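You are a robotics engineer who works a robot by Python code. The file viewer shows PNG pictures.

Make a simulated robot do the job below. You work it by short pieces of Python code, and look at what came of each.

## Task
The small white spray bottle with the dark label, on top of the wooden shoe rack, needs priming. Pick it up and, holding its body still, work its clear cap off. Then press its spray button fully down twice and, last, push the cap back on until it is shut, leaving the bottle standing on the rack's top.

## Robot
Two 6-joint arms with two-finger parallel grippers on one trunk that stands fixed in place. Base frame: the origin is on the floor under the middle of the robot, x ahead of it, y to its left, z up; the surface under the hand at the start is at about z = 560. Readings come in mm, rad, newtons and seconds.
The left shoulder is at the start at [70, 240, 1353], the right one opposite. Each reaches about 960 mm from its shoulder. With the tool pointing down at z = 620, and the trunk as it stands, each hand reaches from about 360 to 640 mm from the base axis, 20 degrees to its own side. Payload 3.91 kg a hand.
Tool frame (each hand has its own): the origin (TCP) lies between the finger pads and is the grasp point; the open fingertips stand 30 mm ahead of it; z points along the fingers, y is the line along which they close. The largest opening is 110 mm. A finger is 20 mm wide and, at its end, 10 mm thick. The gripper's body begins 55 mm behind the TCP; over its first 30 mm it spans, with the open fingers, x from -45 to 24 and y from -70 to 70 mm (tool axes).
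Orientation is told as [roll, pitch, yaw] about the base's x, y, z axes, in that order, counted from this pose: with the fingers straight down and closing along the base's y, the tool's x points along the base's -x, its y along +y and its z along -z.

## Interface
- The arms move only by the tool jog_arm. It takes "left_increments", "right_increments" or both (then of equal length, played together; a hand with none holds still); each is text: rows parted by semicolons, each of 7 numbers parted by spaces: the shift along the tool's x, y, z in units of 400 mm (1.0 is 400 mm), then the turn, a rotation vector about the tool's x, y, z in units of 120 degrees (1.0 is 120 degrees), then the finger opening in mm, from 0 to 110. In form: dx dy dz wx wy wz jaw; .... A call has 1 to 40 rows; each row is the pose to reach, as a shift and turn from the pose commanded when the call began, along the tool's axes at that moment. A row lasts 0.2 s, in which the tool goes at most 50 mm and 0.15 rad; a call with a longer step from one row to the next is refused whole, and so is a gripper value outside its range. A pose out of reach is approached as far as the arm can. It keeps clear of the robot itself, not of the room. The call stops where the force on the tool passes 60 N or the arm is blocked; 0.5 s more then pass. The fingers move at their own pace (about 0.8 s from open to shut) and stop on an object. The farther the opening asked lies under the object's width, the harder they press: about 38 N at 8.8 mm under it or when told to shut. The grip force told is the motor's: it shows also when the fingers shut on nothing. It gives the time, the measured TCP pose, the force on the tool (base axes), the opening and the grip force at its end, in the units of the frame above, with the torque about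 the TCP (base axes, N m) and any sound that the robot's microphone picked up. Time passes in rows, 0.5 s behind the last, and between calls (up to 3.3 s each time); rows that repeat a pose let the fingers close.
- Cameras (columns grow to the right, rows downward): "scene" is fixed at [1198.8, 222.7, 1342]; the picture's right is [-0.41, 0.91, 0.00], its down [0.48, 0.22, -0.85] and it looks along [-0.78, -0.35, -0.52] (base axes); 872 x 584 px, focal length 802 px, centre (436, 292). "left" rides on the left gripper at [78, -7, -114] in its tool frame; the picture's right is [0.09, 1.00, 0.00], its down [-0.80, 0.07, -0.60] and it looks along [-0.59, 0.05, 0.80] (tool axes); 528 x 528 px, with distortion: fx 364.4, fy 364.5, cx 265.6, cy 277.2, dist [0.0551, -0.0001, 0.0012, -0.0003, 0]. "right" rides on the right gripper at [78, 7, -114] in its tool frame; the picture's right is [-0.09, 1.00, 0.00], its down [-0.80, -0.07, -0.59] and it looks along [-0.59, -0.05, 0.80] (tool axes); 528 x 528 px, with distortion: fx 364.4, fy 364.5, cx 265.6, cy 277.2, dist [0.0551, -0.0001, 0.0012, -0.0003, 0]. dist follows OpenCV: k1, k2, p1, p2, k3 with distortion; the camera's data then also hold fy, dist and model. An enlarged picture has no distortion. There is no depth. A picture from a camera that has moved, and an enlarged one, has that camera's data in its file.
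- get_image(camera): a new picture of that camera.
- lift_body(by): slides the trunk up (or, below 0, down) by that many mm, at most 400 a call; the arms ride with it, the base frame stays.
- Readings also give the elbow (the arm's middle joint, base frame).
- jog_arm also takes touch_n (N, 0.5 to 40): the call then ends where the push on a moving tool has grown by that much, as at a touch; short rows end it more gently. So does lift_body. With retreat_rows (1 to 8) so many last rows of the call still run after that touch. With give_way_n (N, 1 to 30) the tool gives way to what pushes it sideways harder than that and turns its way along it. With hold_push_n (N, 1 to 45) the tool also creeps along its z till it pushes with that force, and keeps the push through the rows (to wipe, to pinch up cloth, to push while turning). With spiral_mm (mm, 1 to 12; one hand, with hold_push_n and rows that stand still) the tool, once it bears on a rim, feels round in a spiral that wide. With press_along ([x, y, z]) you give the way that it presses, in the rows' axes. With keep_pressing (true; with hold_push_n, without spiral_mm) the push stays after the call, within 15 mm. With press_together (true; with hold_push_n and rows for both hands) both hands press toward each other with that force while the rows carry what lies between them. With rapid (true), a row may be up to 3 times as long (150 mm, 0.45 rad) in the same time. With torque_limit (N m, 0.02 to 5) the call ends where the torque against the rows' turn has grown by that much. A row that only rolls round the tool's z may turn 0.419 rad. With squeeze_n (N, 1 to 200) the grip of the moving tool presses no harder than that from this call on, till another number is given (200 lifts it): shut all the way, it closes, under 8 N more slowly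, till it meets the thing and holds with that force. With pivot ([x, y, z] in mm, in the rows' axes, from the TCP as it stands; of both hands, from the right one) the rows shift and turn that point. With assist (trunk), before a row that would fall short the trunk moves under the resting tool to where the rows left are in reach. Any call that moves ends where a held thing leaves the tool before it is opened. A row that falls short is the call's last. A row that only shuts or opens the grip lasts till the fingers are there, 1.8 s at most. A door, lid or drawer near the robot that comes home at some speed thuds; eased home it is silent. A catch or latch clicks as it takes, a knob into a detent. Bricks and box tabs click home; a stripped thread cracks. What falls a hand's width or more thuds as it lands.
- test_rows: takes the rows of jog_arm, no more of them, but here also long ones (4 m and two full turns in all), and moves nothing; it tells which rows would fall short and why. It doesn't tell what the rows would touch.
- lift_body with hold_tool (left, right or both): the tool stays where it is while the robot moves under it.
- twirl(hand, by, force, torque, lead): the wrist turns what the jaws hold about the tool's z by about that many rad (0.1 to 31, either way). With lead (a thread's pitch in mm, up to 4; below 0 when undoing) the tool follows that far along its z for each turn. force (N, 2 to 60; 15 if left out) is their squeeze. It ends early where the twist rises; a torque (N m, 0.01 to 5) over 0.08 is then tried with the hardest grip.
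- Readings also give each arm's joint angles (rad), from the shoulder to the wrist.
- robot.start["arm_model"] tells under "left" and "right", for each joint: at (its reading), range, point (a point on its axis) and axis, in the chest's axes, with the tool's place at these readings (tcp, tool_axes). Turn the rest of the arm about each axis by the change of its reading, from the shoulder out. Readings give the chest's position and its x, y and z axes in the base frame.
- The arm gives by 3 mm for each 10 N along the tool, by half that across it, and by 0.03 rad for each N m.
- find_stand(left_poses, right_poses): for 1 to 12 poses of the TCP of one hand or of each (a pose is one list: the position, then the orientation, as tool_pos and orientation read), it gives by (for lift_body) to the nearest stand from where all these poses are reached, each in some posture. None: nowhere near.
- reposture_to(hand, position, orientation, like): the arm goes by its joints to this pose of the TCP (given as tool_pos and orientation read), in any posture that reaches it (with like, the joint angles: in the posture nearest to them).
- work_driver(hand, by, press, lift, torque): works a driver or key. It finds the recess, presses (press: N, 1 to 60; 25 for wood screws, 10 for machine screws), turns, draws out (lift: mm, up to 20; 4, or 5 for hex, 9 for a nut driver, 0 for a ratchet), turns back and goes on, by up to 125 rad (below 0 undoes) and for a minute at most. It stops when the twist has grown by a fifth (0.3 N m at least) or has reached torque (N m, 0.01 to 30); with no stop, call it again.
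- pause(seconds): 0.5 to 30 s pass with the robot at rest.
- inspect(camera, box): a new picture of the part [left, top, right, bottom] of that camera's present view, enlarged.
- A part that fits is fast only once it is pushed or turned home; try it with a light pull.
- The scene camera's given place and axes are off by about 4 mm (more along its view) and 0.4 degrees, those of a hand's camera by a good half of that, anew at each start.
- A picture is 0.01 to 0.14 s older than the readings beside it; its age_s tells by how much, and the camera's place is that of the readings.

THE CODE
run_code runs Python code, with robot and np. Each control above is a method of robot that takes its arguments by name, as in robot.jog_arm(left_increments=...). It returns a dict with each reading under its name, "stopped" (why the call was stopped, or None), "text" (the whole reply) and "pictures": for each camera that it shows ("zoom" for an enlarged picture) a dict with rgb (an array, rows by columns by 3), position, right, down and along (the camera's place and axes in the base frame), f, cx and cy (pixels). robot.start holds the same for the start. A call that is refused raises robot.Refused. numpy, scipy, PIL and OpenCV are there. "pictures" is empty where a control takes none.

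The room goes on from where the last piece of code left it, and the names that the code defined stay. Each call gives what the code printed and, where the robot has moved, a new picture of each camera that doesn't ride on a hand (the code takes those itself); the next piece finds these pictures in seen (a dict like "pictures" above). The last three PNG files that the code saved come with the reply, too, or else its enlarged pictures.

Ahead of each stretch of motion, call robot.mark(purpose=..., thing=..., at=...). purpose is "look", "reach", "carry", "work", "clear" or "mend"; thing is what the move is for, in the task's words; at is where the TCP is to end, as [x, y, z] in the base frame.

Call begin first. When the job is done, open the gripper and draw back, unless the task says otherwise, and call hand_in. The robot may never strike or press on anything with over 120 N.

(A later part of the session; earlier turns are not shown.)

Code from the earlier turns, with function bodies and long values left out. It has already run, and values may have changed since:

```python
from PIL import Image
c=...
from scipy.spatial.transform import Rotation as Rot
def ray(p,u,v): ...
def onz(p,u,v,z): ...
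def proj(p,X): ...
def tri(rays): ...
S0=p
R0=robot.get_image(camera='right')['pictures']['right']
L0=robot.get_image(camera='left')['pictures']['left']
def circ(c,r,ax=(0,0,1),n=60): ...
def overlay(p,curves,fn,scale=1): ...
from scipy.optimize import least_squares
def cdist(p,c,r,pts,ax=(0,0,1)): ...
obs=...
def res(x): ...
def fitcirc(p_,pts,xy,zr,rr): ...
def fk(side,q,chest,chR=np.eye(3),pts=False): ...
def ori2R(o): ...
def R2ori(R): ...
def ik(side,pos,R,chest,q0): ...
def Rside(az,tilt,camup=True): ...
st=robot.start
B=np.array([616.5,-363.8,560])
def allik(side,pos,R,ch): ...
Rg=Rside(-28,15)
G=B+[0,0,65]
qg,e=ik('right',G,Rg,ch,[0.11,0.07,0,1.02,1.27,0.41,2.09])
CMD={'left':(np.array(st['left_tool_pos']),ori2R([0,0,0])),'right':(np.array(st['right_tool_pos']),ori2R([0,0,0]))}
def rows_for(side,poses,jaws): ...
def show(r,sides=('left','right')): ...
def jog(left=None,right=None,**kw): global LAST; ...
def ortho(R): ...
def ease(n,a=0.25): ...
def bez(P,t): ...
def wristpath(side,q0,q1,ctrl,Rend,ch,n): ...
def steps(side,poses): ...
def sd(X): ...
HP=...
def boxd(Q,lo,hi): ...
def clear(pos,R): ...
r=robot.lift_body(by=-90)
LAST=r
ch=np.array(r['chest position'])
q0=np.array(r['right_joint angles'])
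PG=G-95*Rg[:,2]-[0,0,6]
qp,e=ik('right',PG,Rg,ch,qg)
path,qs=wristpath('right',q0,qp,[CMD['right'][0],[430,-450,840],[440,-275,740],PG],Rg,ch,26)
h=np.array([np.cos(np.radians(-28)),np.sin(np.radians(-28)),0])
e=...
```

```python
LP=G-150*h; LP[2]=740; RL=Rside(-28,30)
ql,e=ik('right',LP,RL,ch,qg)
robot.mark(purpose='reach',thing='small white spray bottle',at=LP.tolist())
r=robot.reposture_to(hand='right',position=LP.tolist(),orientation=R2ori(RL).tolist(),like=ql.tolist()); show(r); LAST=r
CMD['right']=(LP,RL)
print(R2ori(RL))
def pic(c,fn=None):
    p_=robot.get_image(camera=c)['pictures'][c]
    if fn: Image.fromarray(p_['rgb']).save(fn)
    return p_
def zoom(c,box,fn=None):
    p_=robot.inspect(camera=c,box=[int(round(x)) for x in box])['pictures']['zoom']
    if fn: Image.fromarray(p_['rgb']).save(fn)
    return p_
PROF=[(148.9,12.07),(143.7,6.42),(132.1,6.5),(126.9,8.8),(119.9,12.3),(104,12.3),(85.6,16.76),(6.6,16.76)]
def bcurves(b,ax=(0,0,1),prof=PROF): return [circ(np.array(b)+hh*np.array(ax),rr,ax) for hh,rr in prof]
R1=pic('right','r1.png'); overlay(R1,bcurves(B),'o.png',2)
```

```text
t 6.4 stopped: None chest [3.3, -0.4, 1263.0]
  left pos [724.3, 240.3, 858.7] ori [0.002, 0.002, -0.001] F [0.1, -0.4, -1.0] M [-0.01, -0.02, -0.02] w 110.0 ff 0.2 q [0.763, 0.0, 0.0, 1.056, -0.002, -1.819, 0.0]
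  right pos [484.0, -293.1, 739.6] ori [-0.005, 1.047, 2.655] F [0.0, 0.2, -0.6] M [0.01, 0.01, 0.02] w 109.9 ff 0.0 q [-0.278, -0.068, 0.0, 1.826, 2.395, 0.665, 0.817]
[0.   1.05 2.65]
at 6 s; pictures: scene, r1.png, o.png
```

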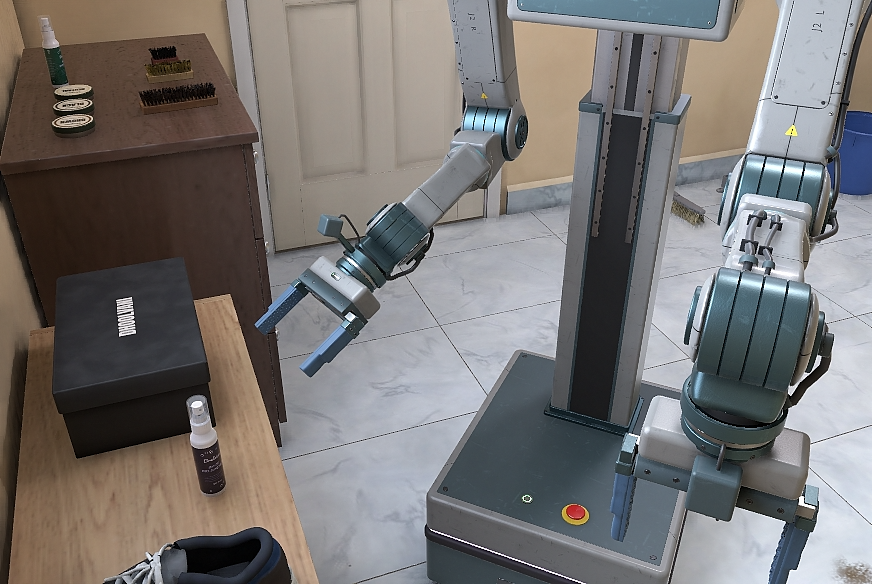

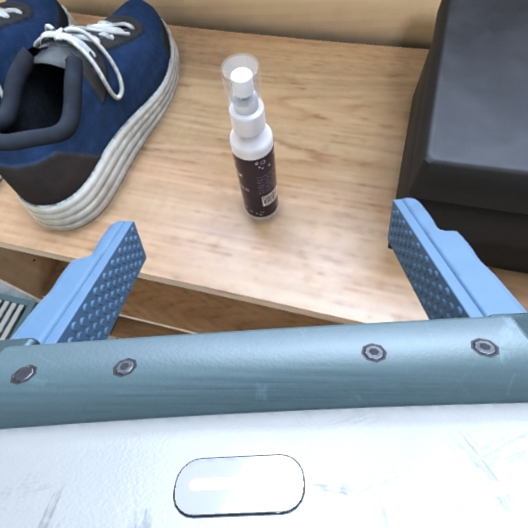

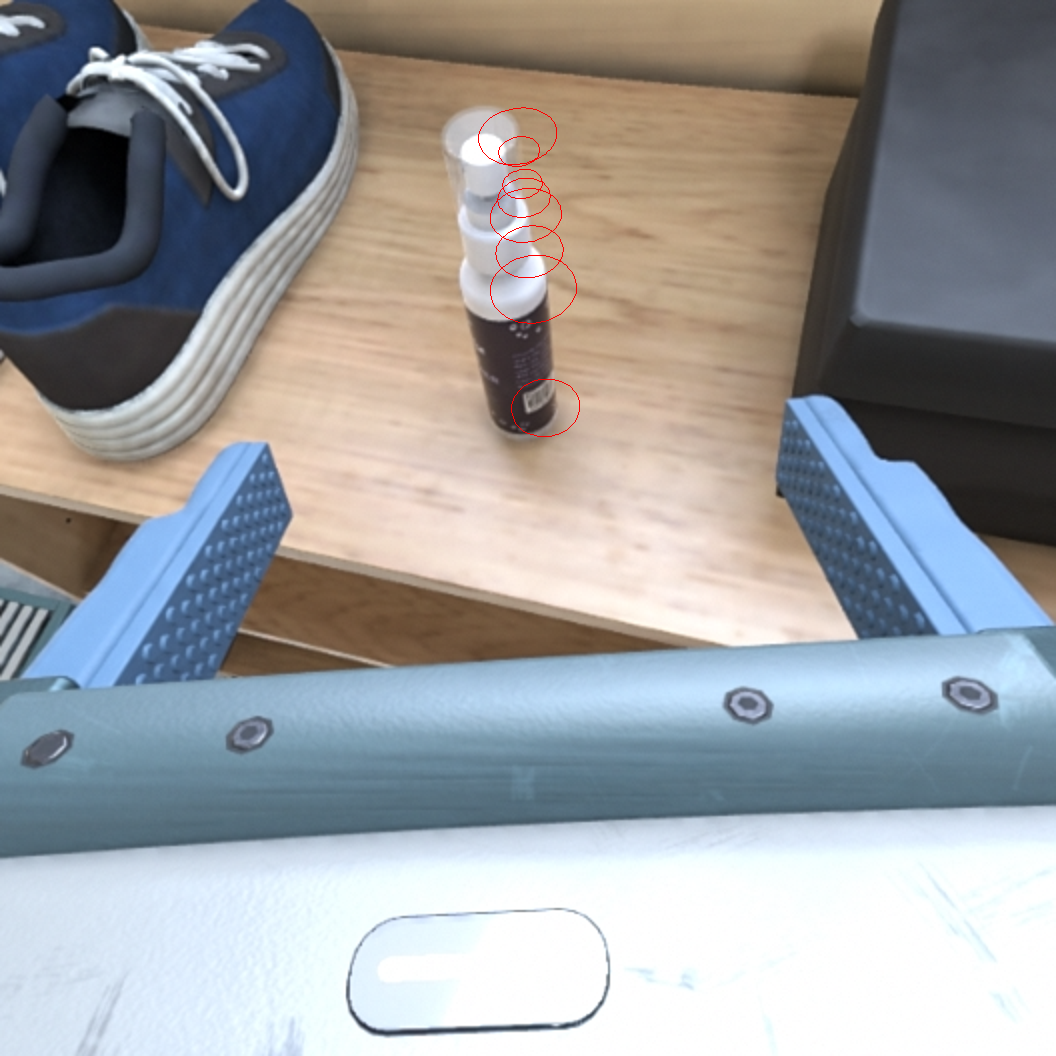

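```python
def boxedges(lo,hi):
    E=[]
    for ax in range(3):
        o=[i for i in range(3) if i!=ax]
        for a in (lo,hi):
            for b in (lo,hi):
                p1=np.zeros(3);p1[o[0]]=a[o[0]];p1[o[1]]=b[o[1]];p2=p1.copy();p1[ax]=lo[ax];p2[ax]=hi[ax]
                E.append(np.linspace(p1,p2,6))
    return E
def pose(side,r=None):
    r=r or LAST; return np.array(r[side+'_tool_pos']),ori2R(r[side+'_orientation'])
def fingers(side,r=None):
    r=r or LAST; pos,R=pose(side,r); w=r[side+'_grip_width']/2
    return [pos+e@R.T for sg in (1,-1) for e in boxedges([-10,sg*w,0],[10,sg*(w+10),30])]
ZR=zoom('right',[160,40,350,230]); Image.fromarray(ZR['rgb']).resize((1056,1056),Image.BICUBIC).save('a.png')
ZS=zoom('scene',[235,270,385,385]); overlay(ZS,fingers('right'),'b.png')
overlay(R1,fingers('right'),'c.png',2)
print(ZR['rgb'].shape)
```

```text
(528, 528, 3)
at 6 s; pictures: a.png, b.png, c.png
```

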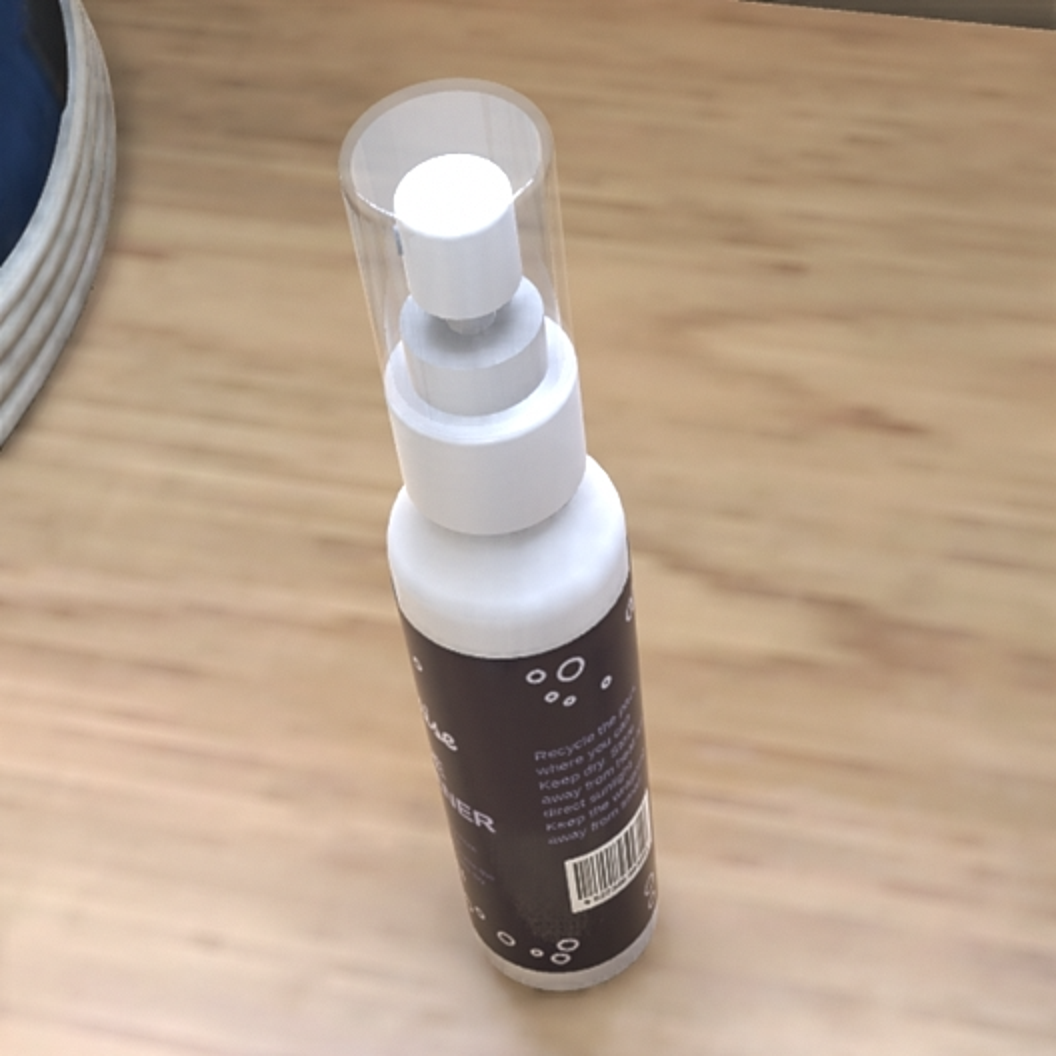

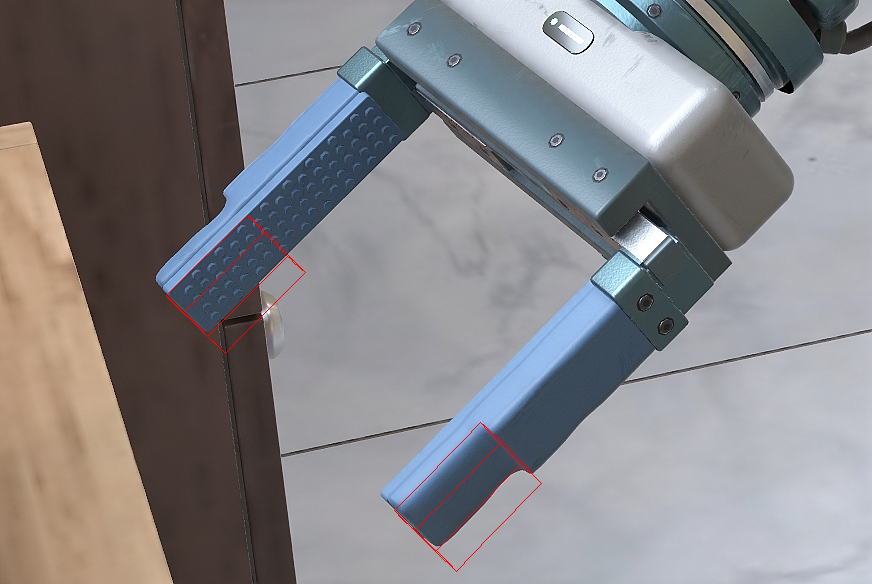

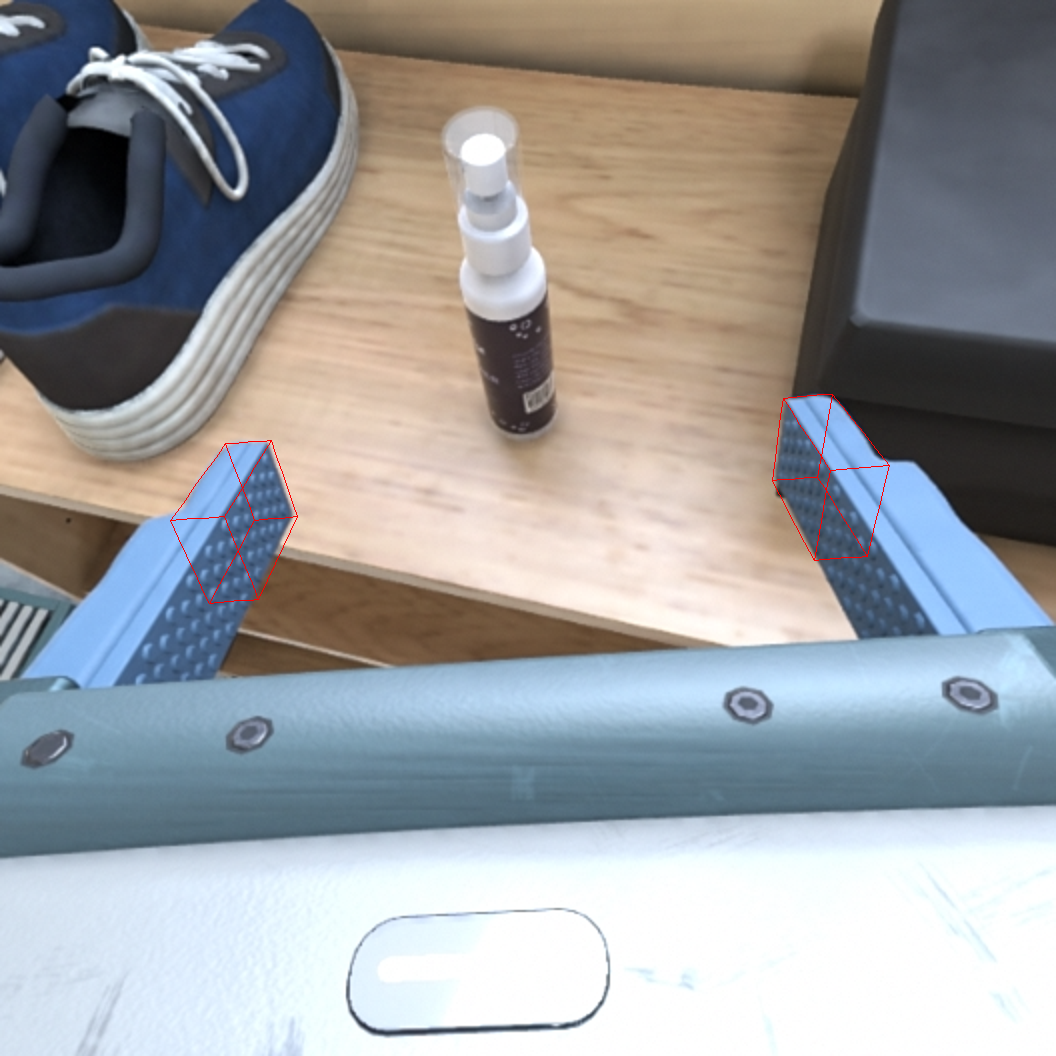

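```python
def corr(p_,du=-3.1,dv=-3.9):
    q=dict(p_);k=p_['f']/802.3;q['cx']=p_['cx']+du*k;q['cy']=p_['cy']+dv*k;return q
half=lambda L:[((u+.5)/2-.5,(v+.5)/2-.5) for u,v in L]
obsR={'captop':half([(339,172),(362,115),(410,85),(460,77),(520,94),(553,148)]),
'btntop':half([(393,202),(412,167),(455,153),(497,165),(512,192),(490,225),(450,238),(410,228)]),
'btnbot':half([(412,298),(432,314),(462,319),(498,310),(519,288)]),
'necktop':half([(401,328),(420,359),(470,371),(520,353),(542,318)]),
'neckbot':half([(415,390),(440,410),(475,415),(520,401),(544,375)]),
'colbot':half([(412,498),(445,526),(490,534),(545,518),(580,480)]),
'labtop':half([(402,612),(445,648),(505,658),(570,643),(615,604)]),
'labbot':half([(480,937),(510,962),(560,972),(615,958),(650,920)])}
print(tri([ray(corr(Z385),408,188),ray(ZR,*half([(453,196)])[0])]))
nm=list(obsR)
def res(x):
    out=[]
    for i,n in enumerate(nm):
        for p_,pts,w_ in ((corr(obs[n][0]),obs[n][1],.5),(ZR,obsR[n],1)):
            out+=[w_*(np.linalg.norm(onz(p_,u,v,x[2+i])[:2]-x[:2])-x[10+i]) for u,v in pts]
    return out
s=least_squares(res,[620,-352]+[560+a for a,b in PROF]+[b for a,b in PROF])
print(s.x[:2],np.std(s.fun))
for i,n in enumerate(nm): print(n,round(s.x[2+i],1),round(s.x[10+i],2))
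```

```text
(array([ 621.85, -353.93,  705.  ]), [np.float64(0.09761483604533543), np.float64(0.0976148360451626)])
[ 622.11 -354.06] 0.12343582189065798
captop 710.4 11.98
btntop 705.0 6.79
btnbot 694.0 6.75
necktop 688.4 8.67
neckbot 681.7 8.69
colbot 665.5 11.93
labtop 647.5 16.7
labbot 568.8 16.55
at 6 s; pictures: none, as the robot has not moved
```

```python
B=np.array([622.1,-354.0,562.0])
PROF=[(148.4,12.0),(143.0,6.8),(132.0,6.8),(126.4,8.7),(119.7,12.0),(103.5,12.0),(85.5,16.7),(6.8,16.6)]
G=B+[0,0,68]-8*Rg[:,2]
from scipy.spatial.transform import Slerp
def slerp(Ra,Rb,t): return Ra@Rot.from_rotvec(Rot.from_matrix(Ra.T@Rb).as_rotvec()*t).as_matrix()
ctrl=[LP,G-85*h+[0,0,40],G-50*h+[0,0,8],G]
path=[(bez(ctrl,t),slerp(RL,Rg,min(1,t*1.25))) for t in ease(12,.3)]
jaws=list(np.maximum(56,np.linspace(104,40,12)))
print(steps('right',path)); q=ql
for a,b in path:
    q,e=ik('right',a,b,ch,q); print(a,q,clear(a,b))
t=robot.test_rows(right_increments=rows_for('right',path,jaws))['text'];print(t)
if 'short' not in t:
    robot.mark(purpose='reach',thing='small white spray bottle',at=G.tolist())
    r=jog(right=(path,jaws))
    R2=pic('right'); overlay(R2,bcurves(B)+fingers('right'),'o.png',2)
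```

```text
(np.float64(23.97993840029378), 0.03655207157732607)
[ 488.15 -294.64  735.06] [-0.26 -0.06  0.    1.79  2.37  0.65  0.85] {'box': 75, 'rack': 152, 'shoe': 135, 'bottle': 97}
[ 497.09 -297.48  724.36] [-0.24 -0.06  0.    1.74  2.32  0.62  0.91] {'box': 65, 'rack': 141, 'shoe': 125, 'bottle': 86}
[ 510.22 -301.91  708.97] [-0.21 -0.04  0.    1.65  2.23  0.58  1.01] {'box': 52, 'rack': 126, 'shoe': 110, 'bottle': 73}
[ 525.73 -307.59  691.58] [-0.16 -0.03  0.    1.55  2.1   0.53  1.16] {'box': 44, 'rack': 110, 'shoe': 97, 'bottle': 57}
[ 540.35 -313.46  676.38] [-0.12 -0.02  0.    1.45  1.95  0.49  1.33] {'box': 44, 'rack': 96, 'shoe': 88, 'bottle': 43}
[ 554.21 -319.5   663.53] [-0.08 -0.01  0.    1.35  1.79  0.47  1.51] {'box': 46, 'rack': 84, 'shoe': 83, 'bottle': 28}
[ 567.62 -325.78  652.92] [-0.03  0.    0.    1.26  1.61  0.46  1.69] {'box': 45, 'rack': 68, 'shoe': 78, 'bottle': 15}
[ 580.9  -332.37  644.45] [0.01 0.01 0.   1.17 1.45 0.47 1.87] {'box': 48, 'rack': 57, 'shoe': 73, 'bottle': 1}
[ 594.19 -339.22  638.1 ] [0.06 0.02 0.   1.08 1.33 0.48 2.01] {'box': 42, 'rack': 49, 'shoe': 68, 'bottle': 0}
[ 604.95 -344.89  634.45] [0.09 0.03 0.   1.03 1.3  0.48 2.05] {'box': 39, 'rack': 45, 'shoe': 65, 'bottle': 0}
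[ 612.07 -348.67  632.7 ] [0.11 0.04 0.   1.   1.28 0.48 2.07] {'box': 39, 'rack': 43, 'shoe': 62, 'bottle': 0}
[ 615.28 -350.37  632.07] [0.12 0.04 0.   0.98 1.27 0.48 2.08] {'box': 40, 'rack': 43, 'shoe': 61, 'bottle': 0}
every row is in reach
t 9.3 stopped: None chest [3.4, -1.5, 1262.4]
  left pos [724.3, 240.1, 858.8] ori [0.002, 0.002, -0.001] F [0.2, 1.0, 0.3] M [0.03, 0.02, 0.01] w 110.0 ff 0.0 q [0.761, 0.0, 0.0, 1.059, -0.002, -1.82, 0.0]
  right pos [615.1, -350.3, 631.3] ori [-0.004, 1.312, 2.653] F [0.2, -0.9, -0.3] M [0.0, -0.01, -0.01] w 55.0 ff 0.0 q [0.113, 0.038, 0.0, 1.002, 1.274, 0.476, 2.077]
  | right joints allow a turn about the tool's z of: [0.873, -5.061]
at 9 s; pictures: scene, o.png
```

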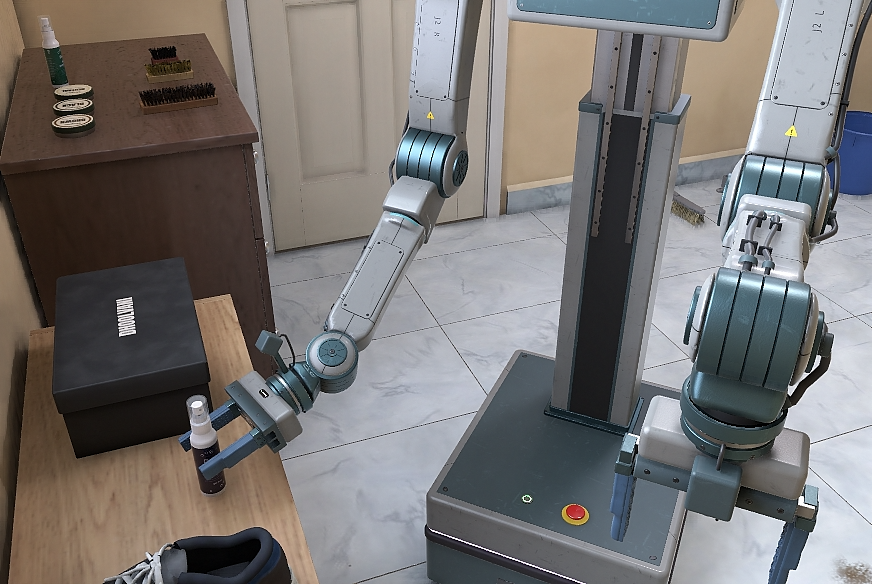

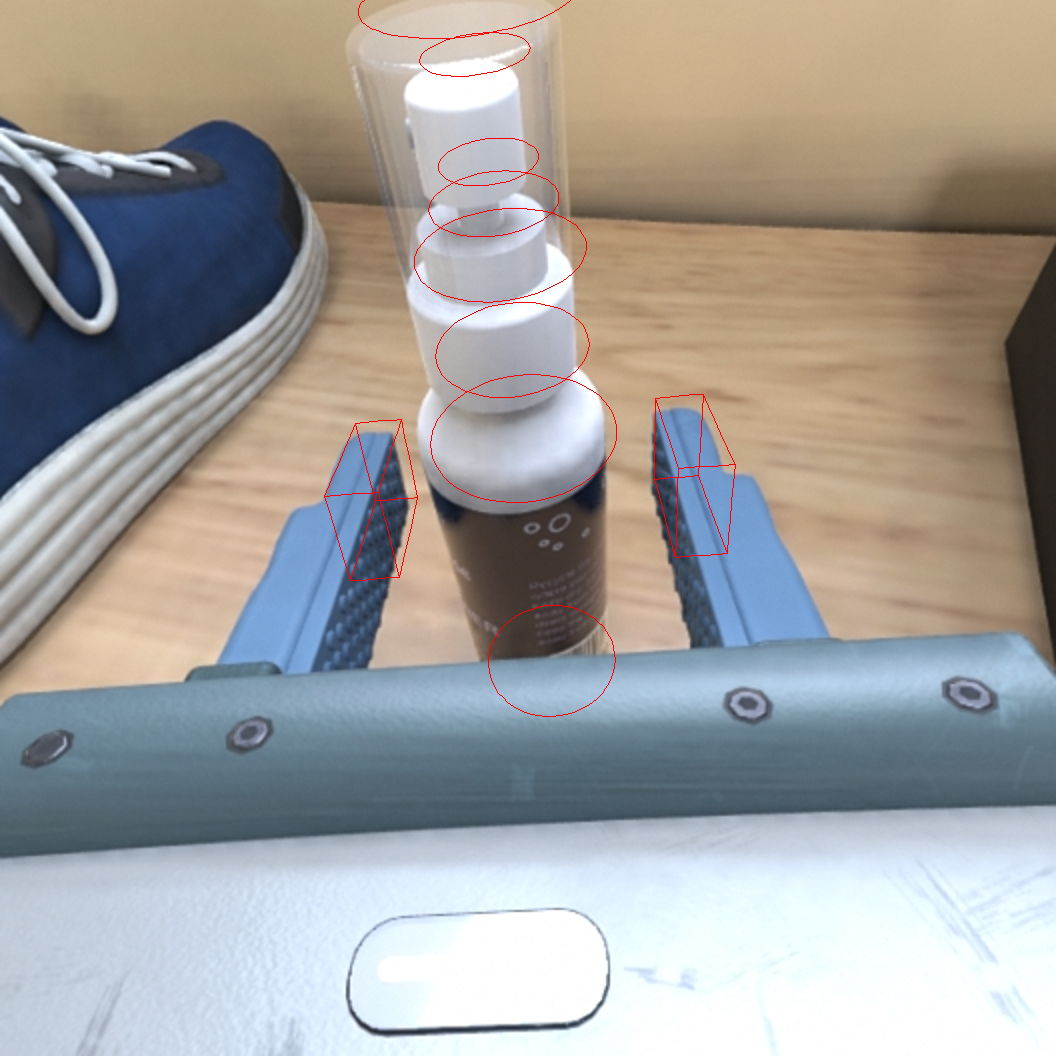

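```python
def camintool(p_,pos,R):
    return R.T@(p_['position']-pos), R.T@np.stack([p_['right'],p_['down'],p_['along']],1)
np.set_printoptions(precision=3,suppress=True)
print(camintool(R0,*pose('right',st)))
print(camintool(R1,np.array([484.0,-293.1,739.6]),ori2R([-0.005,1.047,2.655])))
print(camintool(R2,*pose('right')))
g=robot.get_image(camera='right'); print(g['text'],g.keys())
print(camintool(g['pictures']['right'],*pose('right')))
```

```text
(array([  76.532,    5.767, -114.165]), array([[-0.088, -0.8  , -0.594],
       [ 0.996, -0.072, -0.051],
       [-0.001, -0.596,  0.803]]))
(array([  79.765,    7.884, -113.461]), array([[-0.088, -0.801, -0.593],
       [ 0.996, -0.072, -0.051],
       [-0.002, -0.595,  0.804]]))
(array([  78.148,    6.603, -115.122]), array([[-0.089, -0.8  , -0.593],
       [ 0.996, -0.073, -0.05 ],
       [-0.003, -0.595,  0.803]]))
taken dict_keys(['stopped', 'text', 'taken', 'pictures'])
(array([  78.148,    6.603, -115.122]), array([[-0.089, -0.8  , -0.593],
       [ 0.996, -0.073, -0.05 ],
       [-0.003, -0.595,  0.803]]))
at 9 s; pictures: none, as the robot has not moved
```

```python
CAM={'right':[np.array([79.8,7.9,-113.5]),ortho(camintool(R0,*pose('right',st))[1])],'left':[camintool(L0,*pose('left',st))[0],ortho(camintool(L0,*pose('left',st))[1])]}
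def fix(side,p_,r=None):
    pos,R=pose(side,r); q=dict(p_); c,M=CAM[side]; M=R@M
    q['position']=pos+R@c;q['right'],q['down'],q['along']=M.T;return q
overlay(fix('right',R2),bcurves(B)+fingers('right'),'o.png',2)
r2=LAST
Z2=zoom('right',[110,0,380,270]); Image.fromarray(Z2['rgb']).resize((1056,1056),Image.BICUBIC).save('a.png')
```

```text
at 9 s; pictures: o.png, a.png
```

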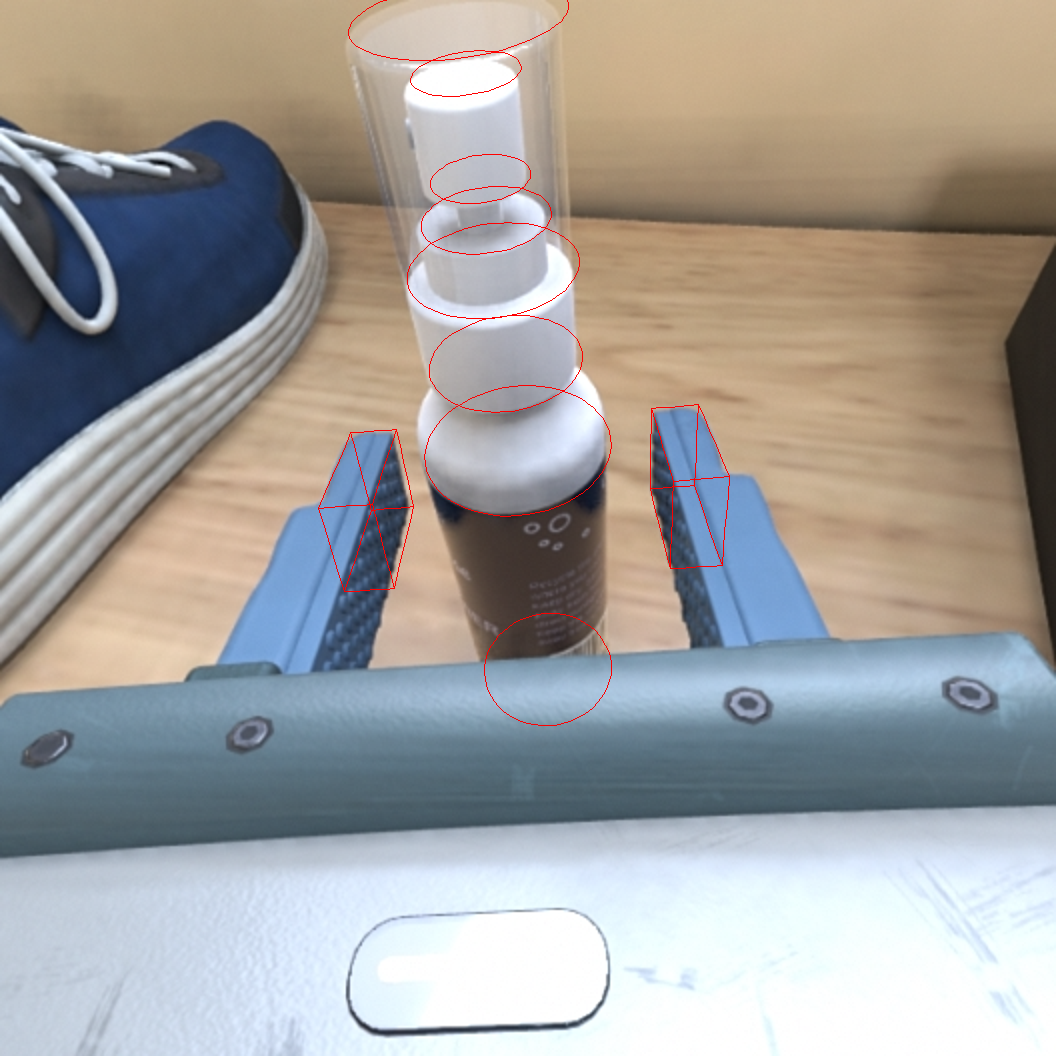

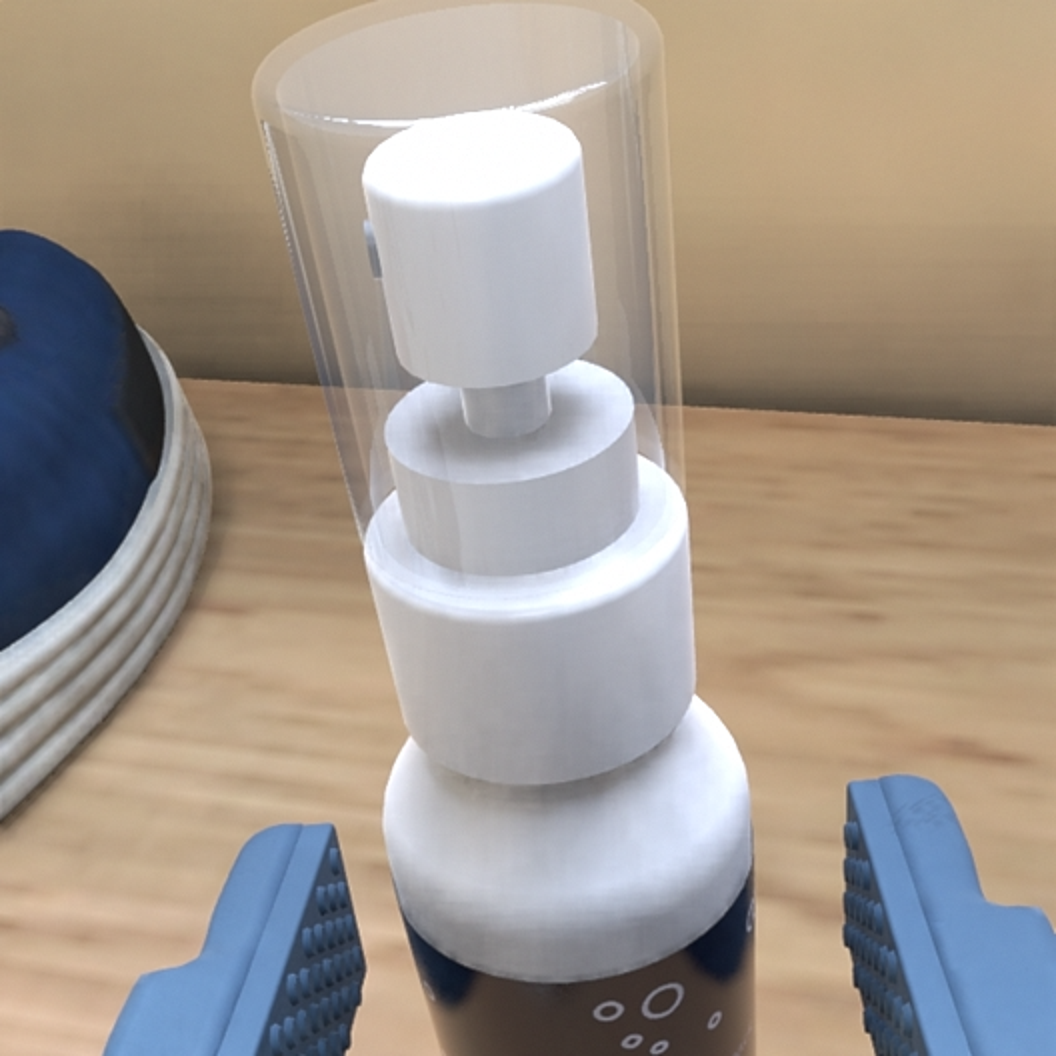

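```python
np.set_printoptions(precision=2,suppress=True)
G=G-0.9*Rg[:,1]
robot.mark(purpose='reach',thing='small white spray bottle',at=G.tolist())
r=jog(right=([(G,Rg),(G,Rg)],[42,0]))
r3=LAST
Z3=zoom('right',[110,0,380,270]); Image.fromarray(Z3['rgb']).resize((1056,1056),Image.BICUBIC).save('a.png')
bt=Rg.T@(B-G); axt=Rg.T@np.array([0,0,1.]); bt[1]=0
W=np.array([620,55,625.]); Rw=Rside(42,15); PW=W-Rw@bt
UP=G+[0,0,45]-35*h
qu,e=ik('right',UP,Rg,ch,r['right_joint angles']); qw,e2=ik('right',PW,Rw,ch,[0.15,-.29,0,1.07,1.31,-.53,1.36]); print(qu,qw,e,e2)
for t in np.linspace(0,1,11):
    a,b=fk('right',qu+(qw-qu)*t,ch); print(sd(a+b@bt),round(np.degrees(np.arccos(min(1,(b@axt)[2]))),1),clear(a,b))
if 28<r['right_grip_width']<35:
    robot.mark(purpose='carry',thing='small white spray bottle',at=UP.tolist())
    r=jog(right=([(bez([G,G+[0,0,35],UP],t),Rg) for t in ease(6,.4)],0))
    Z4=zoom('right',[110,0,380,270]); Image.fromarray(Z4['rgb']).resize((1056,1056),Image.BICUBIC).save('b.png')
```

```text
t 10.9 stopped: None chest [3.3, -1.4, 1262.4]
  left pos [724.3, 240.2, 858.8] ori [0.002, 0.002, -0.001] F [1.1, 0.9, -0.9] M [-0.02, 0.02, 0.02] w 110.0 ff 0.1 q [0.763, 0.0, 0.0, 1.058, -0.002, -1.82, 0.0]
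  right pos [616.4, -350.0, 632.0] ori [-0.002, 1.31, 2.655] F [-0.3, -0.8, 1.0] M [-0.02, -0.01, -0.02] w 31.8 ff 37.9 q [0.115, 0.038, 0.0, 1.0, 1.278, 0.476, 2.073]
  | right joints allow a turn about the tool's z of: [0.873, -5.061]
[-0.01  0.01  0.    1.27  1.56  0.47  1.73] [ 0.14 -0.28  0.    1.08  1.29 -0.57  1.38] 6.745501046402753e-13 5.962219929985977e-13
[[180.2   58.97 607.  ]] 0.0 {'box': 50, 'rack': 88, 'shoe': 71, 'bottle': 0}
[[215.06  42.11 602.17]] 1.2 {'box': 81, 'rack': 85, 'shoe': 35, 'bottle': 0}
[[249.45  23.   598.7 ]] 2.1 {'box': 109, 'rack': 83, 'shoe': 2, 'bottle': 10}
[[283.1    1.7  596.65]] 2.8 {'box': 141, 'rack': 82, 'shoe': 20, 'bottle': 53}
[[315.77 -21.71 596.07]] 3.2 {'box': 169, 'rack': 84, 'shoe': 17, 'bottle': 91}
[[347.2  -47.09 597.02]] 3.4 {'box': 194, 'rack': 89, 'shoe': 0, 'bottle': 121}
[[377.14 -74.33 599.53]] 3.2 {'box': 222, 'rack': 91, 'shoe': 19, 'bottle': 154}
[[ 405.35 -103.23  603.59]] 2.8 {'box': 239, 'rack': 101, 'shoe': 48, 'bottle': 181}
[[ 431.58 -133.63  609.21]] 2.1 {'box': 247, 'rack': 120, 'shoe': 79, 'bottle': 205}
[[ 455.63 -165.29  616.36]] 1.2 {'box': 258, 'rack': 145, 'shoe': 113, 'bottle': 231}
[[ 477.3  -197.99  625.  ]] 0.0 {'box': 271, 'rack': 168, 'shoe': 145, 'bottle': 237}
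t 12.6 stopped: None chest [3.4, -1.5, 1262.4]
  left pos [724.5, 240.1, 858.7] ori [0.002, 0.002, -0.001] F [0.6, 0.0, 0.2] M [0.01, -0.04, 0.01] w 110.0 ff 0.1 q [0.763, 0.0, 0.0, 1.058, -0.002, -1.819, 0.0]
  right pos [584.4, -333.4, 675.6] ori [-0.002, 1.307, 2.654] F [-0.7, 1.0, -0.4] M [0.0, -0.02, 0.0] w 31.8 ff 37.8 q [-0.019, 0.016, 0.0, 1.29, 1.569, 0.464, 1.726]
  | right joints allow a turn about the tool's z of: [1.222, -4.712]
at 13 s; pictures: scene, a.png, b.png
```

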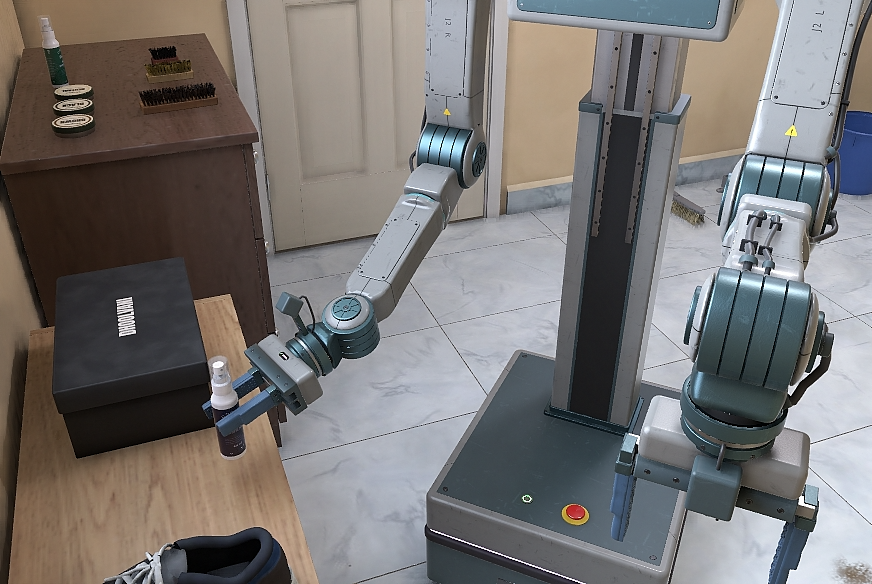

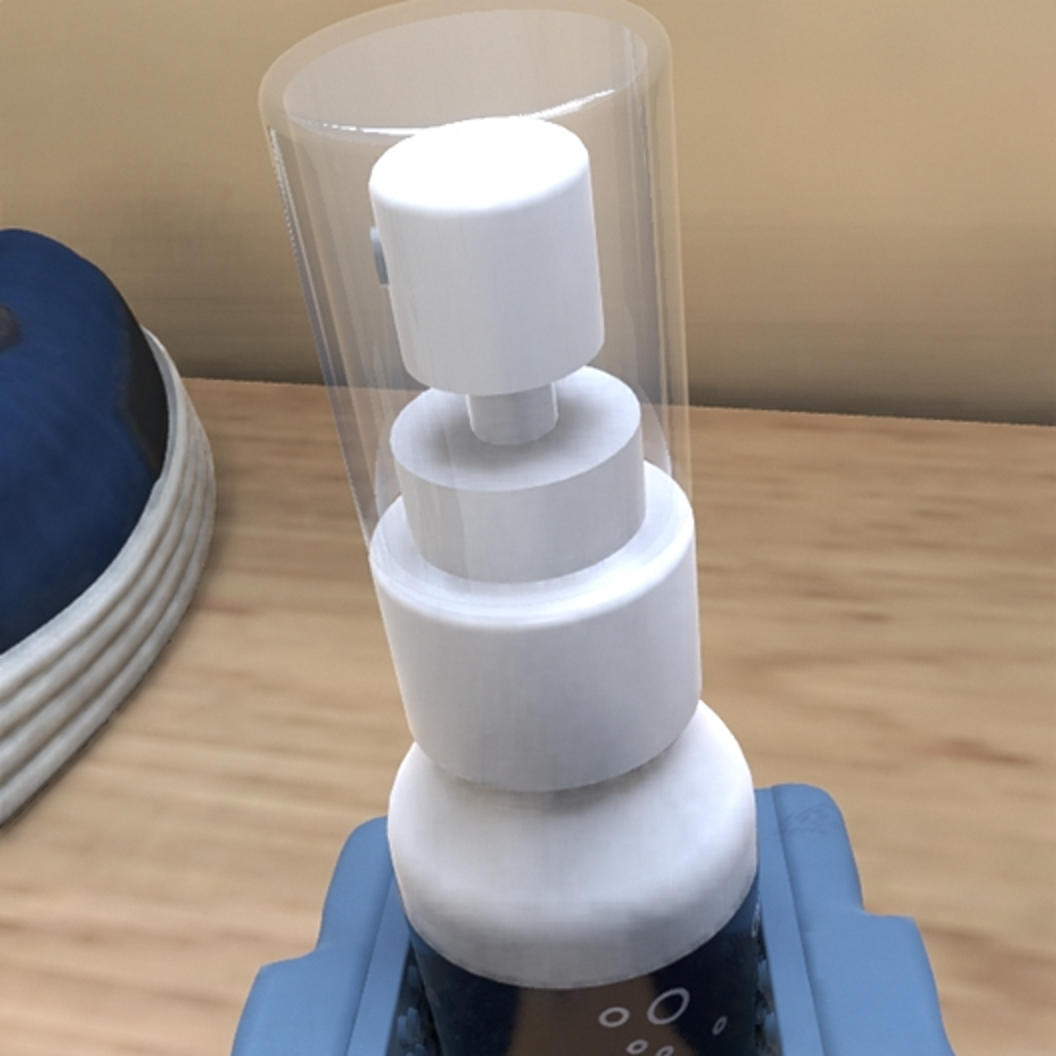

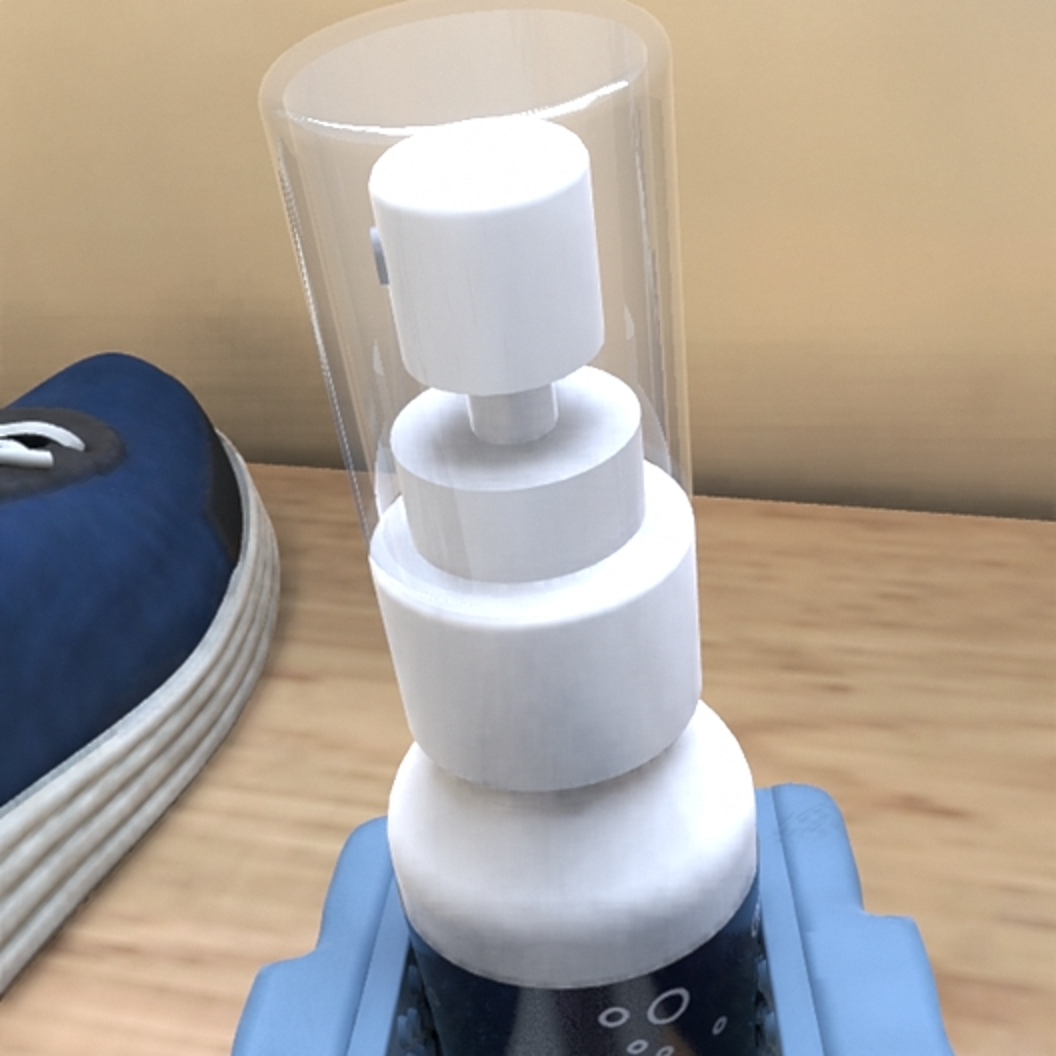

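```python
print('shoe sole',sd(onz(R1,60,228,560)),sd(onz(R1,100,208,560)),sd(onz(R1,160,120,560)),sd(onz(R1,0,146,640)))
for back,up in ((50,20),(70,20),(70,35),(90,20)):
    UP2=UP-back*h+[0,0,up]
    qu,e=ik('right',UP2,Rg,ch,r['right_joint angles'])
    cl=[];tl=[]
    for t in np.linspace(0,1,41):
        a,b=fk('right',qu+(qw-qu)*t,ch); cl.append(clear(a,b)); tl.append(np.degrees(np.arccos(min(1,(b@axt)[2]))))
    print(back,up,qu,{k:min(c[k] for c in cl) for k in cl[0]},max(tl))
RLw=ori2R([0,0,np.radians(42)])
for hh in (150,200):
    for off in (-22,0,22):
        print(ik('left',W+[0,0,hh]+off*RLw[:,1],RLw,ch,st['left_joint angles']))
```

```text
shoe sole [[382.46  27.04 560.  ]] [[352.64  57.9  560.  ]] [[334.2 183.1 560. ]] [[397.2   54.62 640.  ]]
50 20 [-0.14 -0.03  0.    1.45  1.62  0.48  1.61] {'box': 47, 'rack': 104, 'shoe': 17, 'bottle': 31} 1.7211618112279172
70 20 [-0.18 -0.06  0.    1.49  1.59  0.48  1.63] {'box': 52, 'rack': 103, 'shoe': 26, 'bottle': 48} 1.8726152516852297
70 35 [-0.19 -0.06  0.    1.54  1.67  0.48  1.53] {'box': 53, 'rack': 115, 'shoe': 25, 'bottle': 47} 1.014196577375473
90 20 [-0.22 -0.08  0.    1.52  1.55  0.47  1.64] {'box': 62, 'rack': 102, 'shoe': 35, 'bottle': 65} 2.105597351672635
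(array([ 0.52, -0.36,  0.  ,  1.14, -0.31, -1.69,  0.88]), np.float64(1.1512458410979295e-13))
(array([ 0.47, -0.34,  0.  ,  1.23, -0.31, -1.72,  0.85]), np.float64(1.9552552427062066e-11))
(array([ 0.43, -0.33,  0.  ,  1.31, -0.3 , -1.75,  0.82]), np.float64(3.946747530222349e-13))
(array([ 0.54, -0.38,  0.  ,  1.24, -0.33, -1.81,  0.86]), np.float64(1.5854874377154814e-13))
(array([ 0.5 , -0.37,  0.  ,  1.33, -0.33, -1.84,  0.82]), np.float64(2.353986292753393e-12))
(array([ 0.45, -0.35,  0.  ,  1.4 , -0.33, -1.87,  0.79]), np.float64(2.2501583571928454e-13))
at 13 s; pictures: none, as the robot has not moved
```

```python
UP2=UP-70*h+[0,0,30]
robot.mark(purpose='carry',thing='small white spray bottle',at=PW.tolist())
r=jog(right=([(UP+(UP2-UP)*t,Rg) for t in ease(4,.3)],0))
qu=np.array(r['right_joint angles'])
r=robot.reposture_to(hand='right',position=PW.tolist(),orientation=R2ori(Rw).tolist(),like=qw.tolist()); show(r); LAST=r
CMD['right']=(PW,Rw); print(PW,R2ori(Rw))
pr,Rr=pose('right'); Wm=pr+Rr@bt; axm=Rr@axt; print(Wm,axm)
c=proj(corr(S0),Wm+[0,0,110])[0]; print(c)
ZS=zoom('scene',[c[0]-105,c[1]-70,c[0]+105,c[1]+70]); overlay(corr(ZS),bcurves(Wm,axm)+fingers('right'),'a.png')
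R5=pic('right'); overlay(fix('right',R5),bcurves(Wm,axm)+fingers('right'),'b.png',2)
L1=pic('left'); overlay(fix('left',L1),fingers('left'),'c.png',2)
```

```text
t 13.9 stopped: None chest [3.9, -0.2, 1263.4]
  left pos [725.3, 240.2, 857.3] ori [0.002, 0.002, -0.001] F [-0.1, -0.7, -0.4] M [0.04, -0.01, 0.0] w 110.0 ff 0.0 q [0.763, 0.0, 0.0, 1.056, -0.002, -1.819, 0.0]
  right pos [523.2, -298.5, 708.5] ori [-0.002, 1.307, 2.654] F [0.1, 0.3, -1.2] M [-0.01, 0.03, 0.04] w 31.8 ff 38.2 q [-0.19, -0.061, 0.0, 1.539, 1.649, 0.476, 1.552]
  | right joints allow a turn about the tool's z of: [1.396, -4.538]
Traceback (most recent call last):
  File "code17", line 6, in <module>
    r=robot.reposture_to(hand='right',position=PW.tolist(),orientation=R2ori(Rw).tolist(),like=qw.tolist()); show(r); LAST=r
Refused: it found no way there; nothing moved
at 14 s; pictures: scene
```

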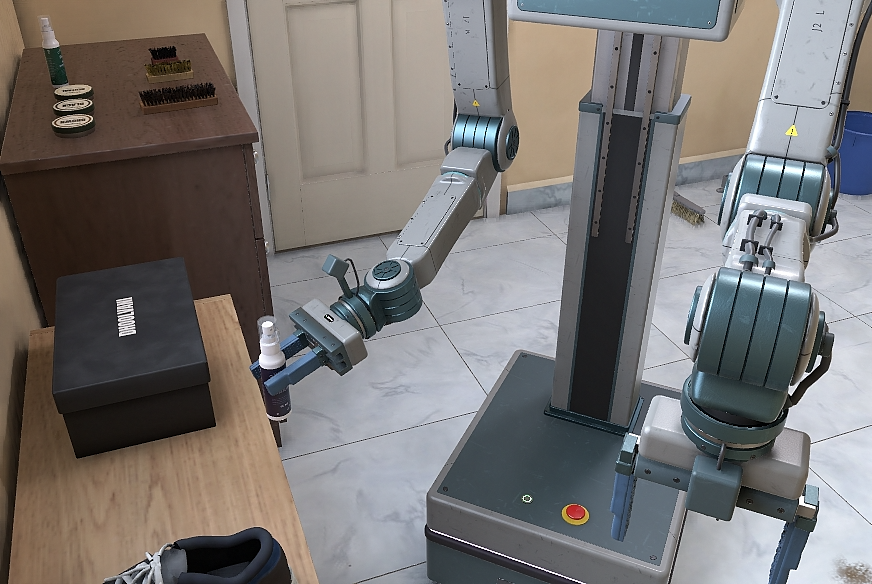

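```python
print(robot.find_stand(right_poses=[PW.tolist()+R2ori(Rw).tolist()])['text'])
def fkc(side,q,r=None):
    # model corrected by the present reading
    r=r or LAST; chR=ortho(np.array(r['chest axes']).T); c=np.array(r['chest position'])
    a0,b0=fk(side,r[side+'_joint angles'],c,chR); a,b=fk(side,q,c,chR)
    return a,ortho(b),a0,ortho(b0)
a,b,a0,b0=fkc('right',qu); print(a0-CMD['right'][0],Rot.from_matrix(b0@CMD['right'][1].T).as_rotvec()*1000)
def jpath(side,q1,end,n,ea=.25):
    q0=np.array(LAST[side+'_joint angles']); a1,b1,a0,b0=fkc(side,q1); out=[]
    d0=CMD[side][0]-a0; d1=end[0]-a1; w0=Rot.from_matrix(CMD[side][1]@b0.T).as_rotvec(); w1=Rot.from_matrix(end[1]@b1.T).as_rotvec()
    for t in ease(n,ea):
        a,b,_,_=fkc(side,q0+(q1-q0)*t)
        out.append((a+d0+(d1-d0)*t,Rot.from_rotvec(w0+(w1-w0)*t).as_matrix()@b))
    return out
for n in (12,13,14,15,16,18):
    path=jpath('right',qw,(PW,Rw),n)
    print(n,steps('right',path),robot.test_rows(right_increments=rows_for('right',path,0))['text'])
print([np.round(a[2]) for a,b in path])
```

```text
by: None
[-1.45  2.51  4.32] [-0.59 -1.97  1.17]
12 (np.float64(40.0078945963363), 0.13461956418408919) right hand would fall short: row 9, 10, 11, 12 (row 9: the arm would meet the robot's body; short by 24.0 mm and 0.087 rad; no clear posture reaches the last pose from here; it does with the tool turned by [0.052, 0.052, 0.244] rad about the base axes; with assist the robot looks for a place from which the rows are in reach)
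13 (np.float64(36.91787457896501), 0.12476275012538769) right hand would fall short: row 10, 11, 12, 13 (row 10: the arm would meet the robot's body; short by 34.0 mm and 0.122 rad; no clear posture reaches the last pose from here; it does with the tool turned by [0.052, 0.052, 0.244] rad about the base axes; with assist the robot looks for a place from which the rows are in reach)
14 (np.float64(34.29701424830688), 0.11540981409113736) right hand would fall short: row 10, 11, 12, 13, 14 (row 10: the arm would meet the robot's body; short by 9.0 mm and 0.035 rad; no clear posture reaches the last pose from here; it does with the tool turned by [0.052, 0.052, 0.244] rad about the base axes; with assist the robot looks for a place from which the rows are in reach)
15 (np.float64(32.00450009219374), 0.10753541893076479) right hand would fall short: row 11, 12, 13, 14, 15 (row 11: the arm would meet the robot's body; short by 20.0 mm and 0.07 rad; no clear posture reaches the last pose from here; it does with the tool turned by [0.052, 0.052, 0.244] rad about the base axes; with assist the robot looks for a place from which the rows are in reach)
16 (np.float64(30.01208441803957), 0.10115425988341503) right hand would fall short: row 12, 13, 14, 15, 16 (row 12: the arm would meet the robot's body; short by 28.0 mm and 0.105 rad; no clear posture reaches the last pose from here; it does with the tool turned by [0.052, 0.052, 0.244] rad about the base axes; with assist the robot looks for a place from which the rows are in reach)
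18 (np.float64(26.678515475800104), 0.09020234466034795) right hand would fall short: row 13, 14, 15, 16, 17, 18 (row 13: the arm would meet the robot's body; short by 16.0 mm and 0.052 rad; no clear posture reaches the last pose from here; it does with the tool turned by [0.052, 0.052, 0.244] rad about the base axes; with assist the robot looks for a place from which the rows are in reach)
[np.float64(706.0), np.float64(705.0), np.float64(702.0), np.float64(699.0), np.float64(696.0), np.float64(693.0), np.float64(691.0), np.float64(689.0), np.float64(688.0), np.float64(687.0), np.float64(687.0), np.float64(687.0), np.float64(688.0), np.float64(690.0), np.float64(692.0), np.float64(693.0), np.float64(694.0), np.float64(695.0)]
at 14 s; pictures: scene
```

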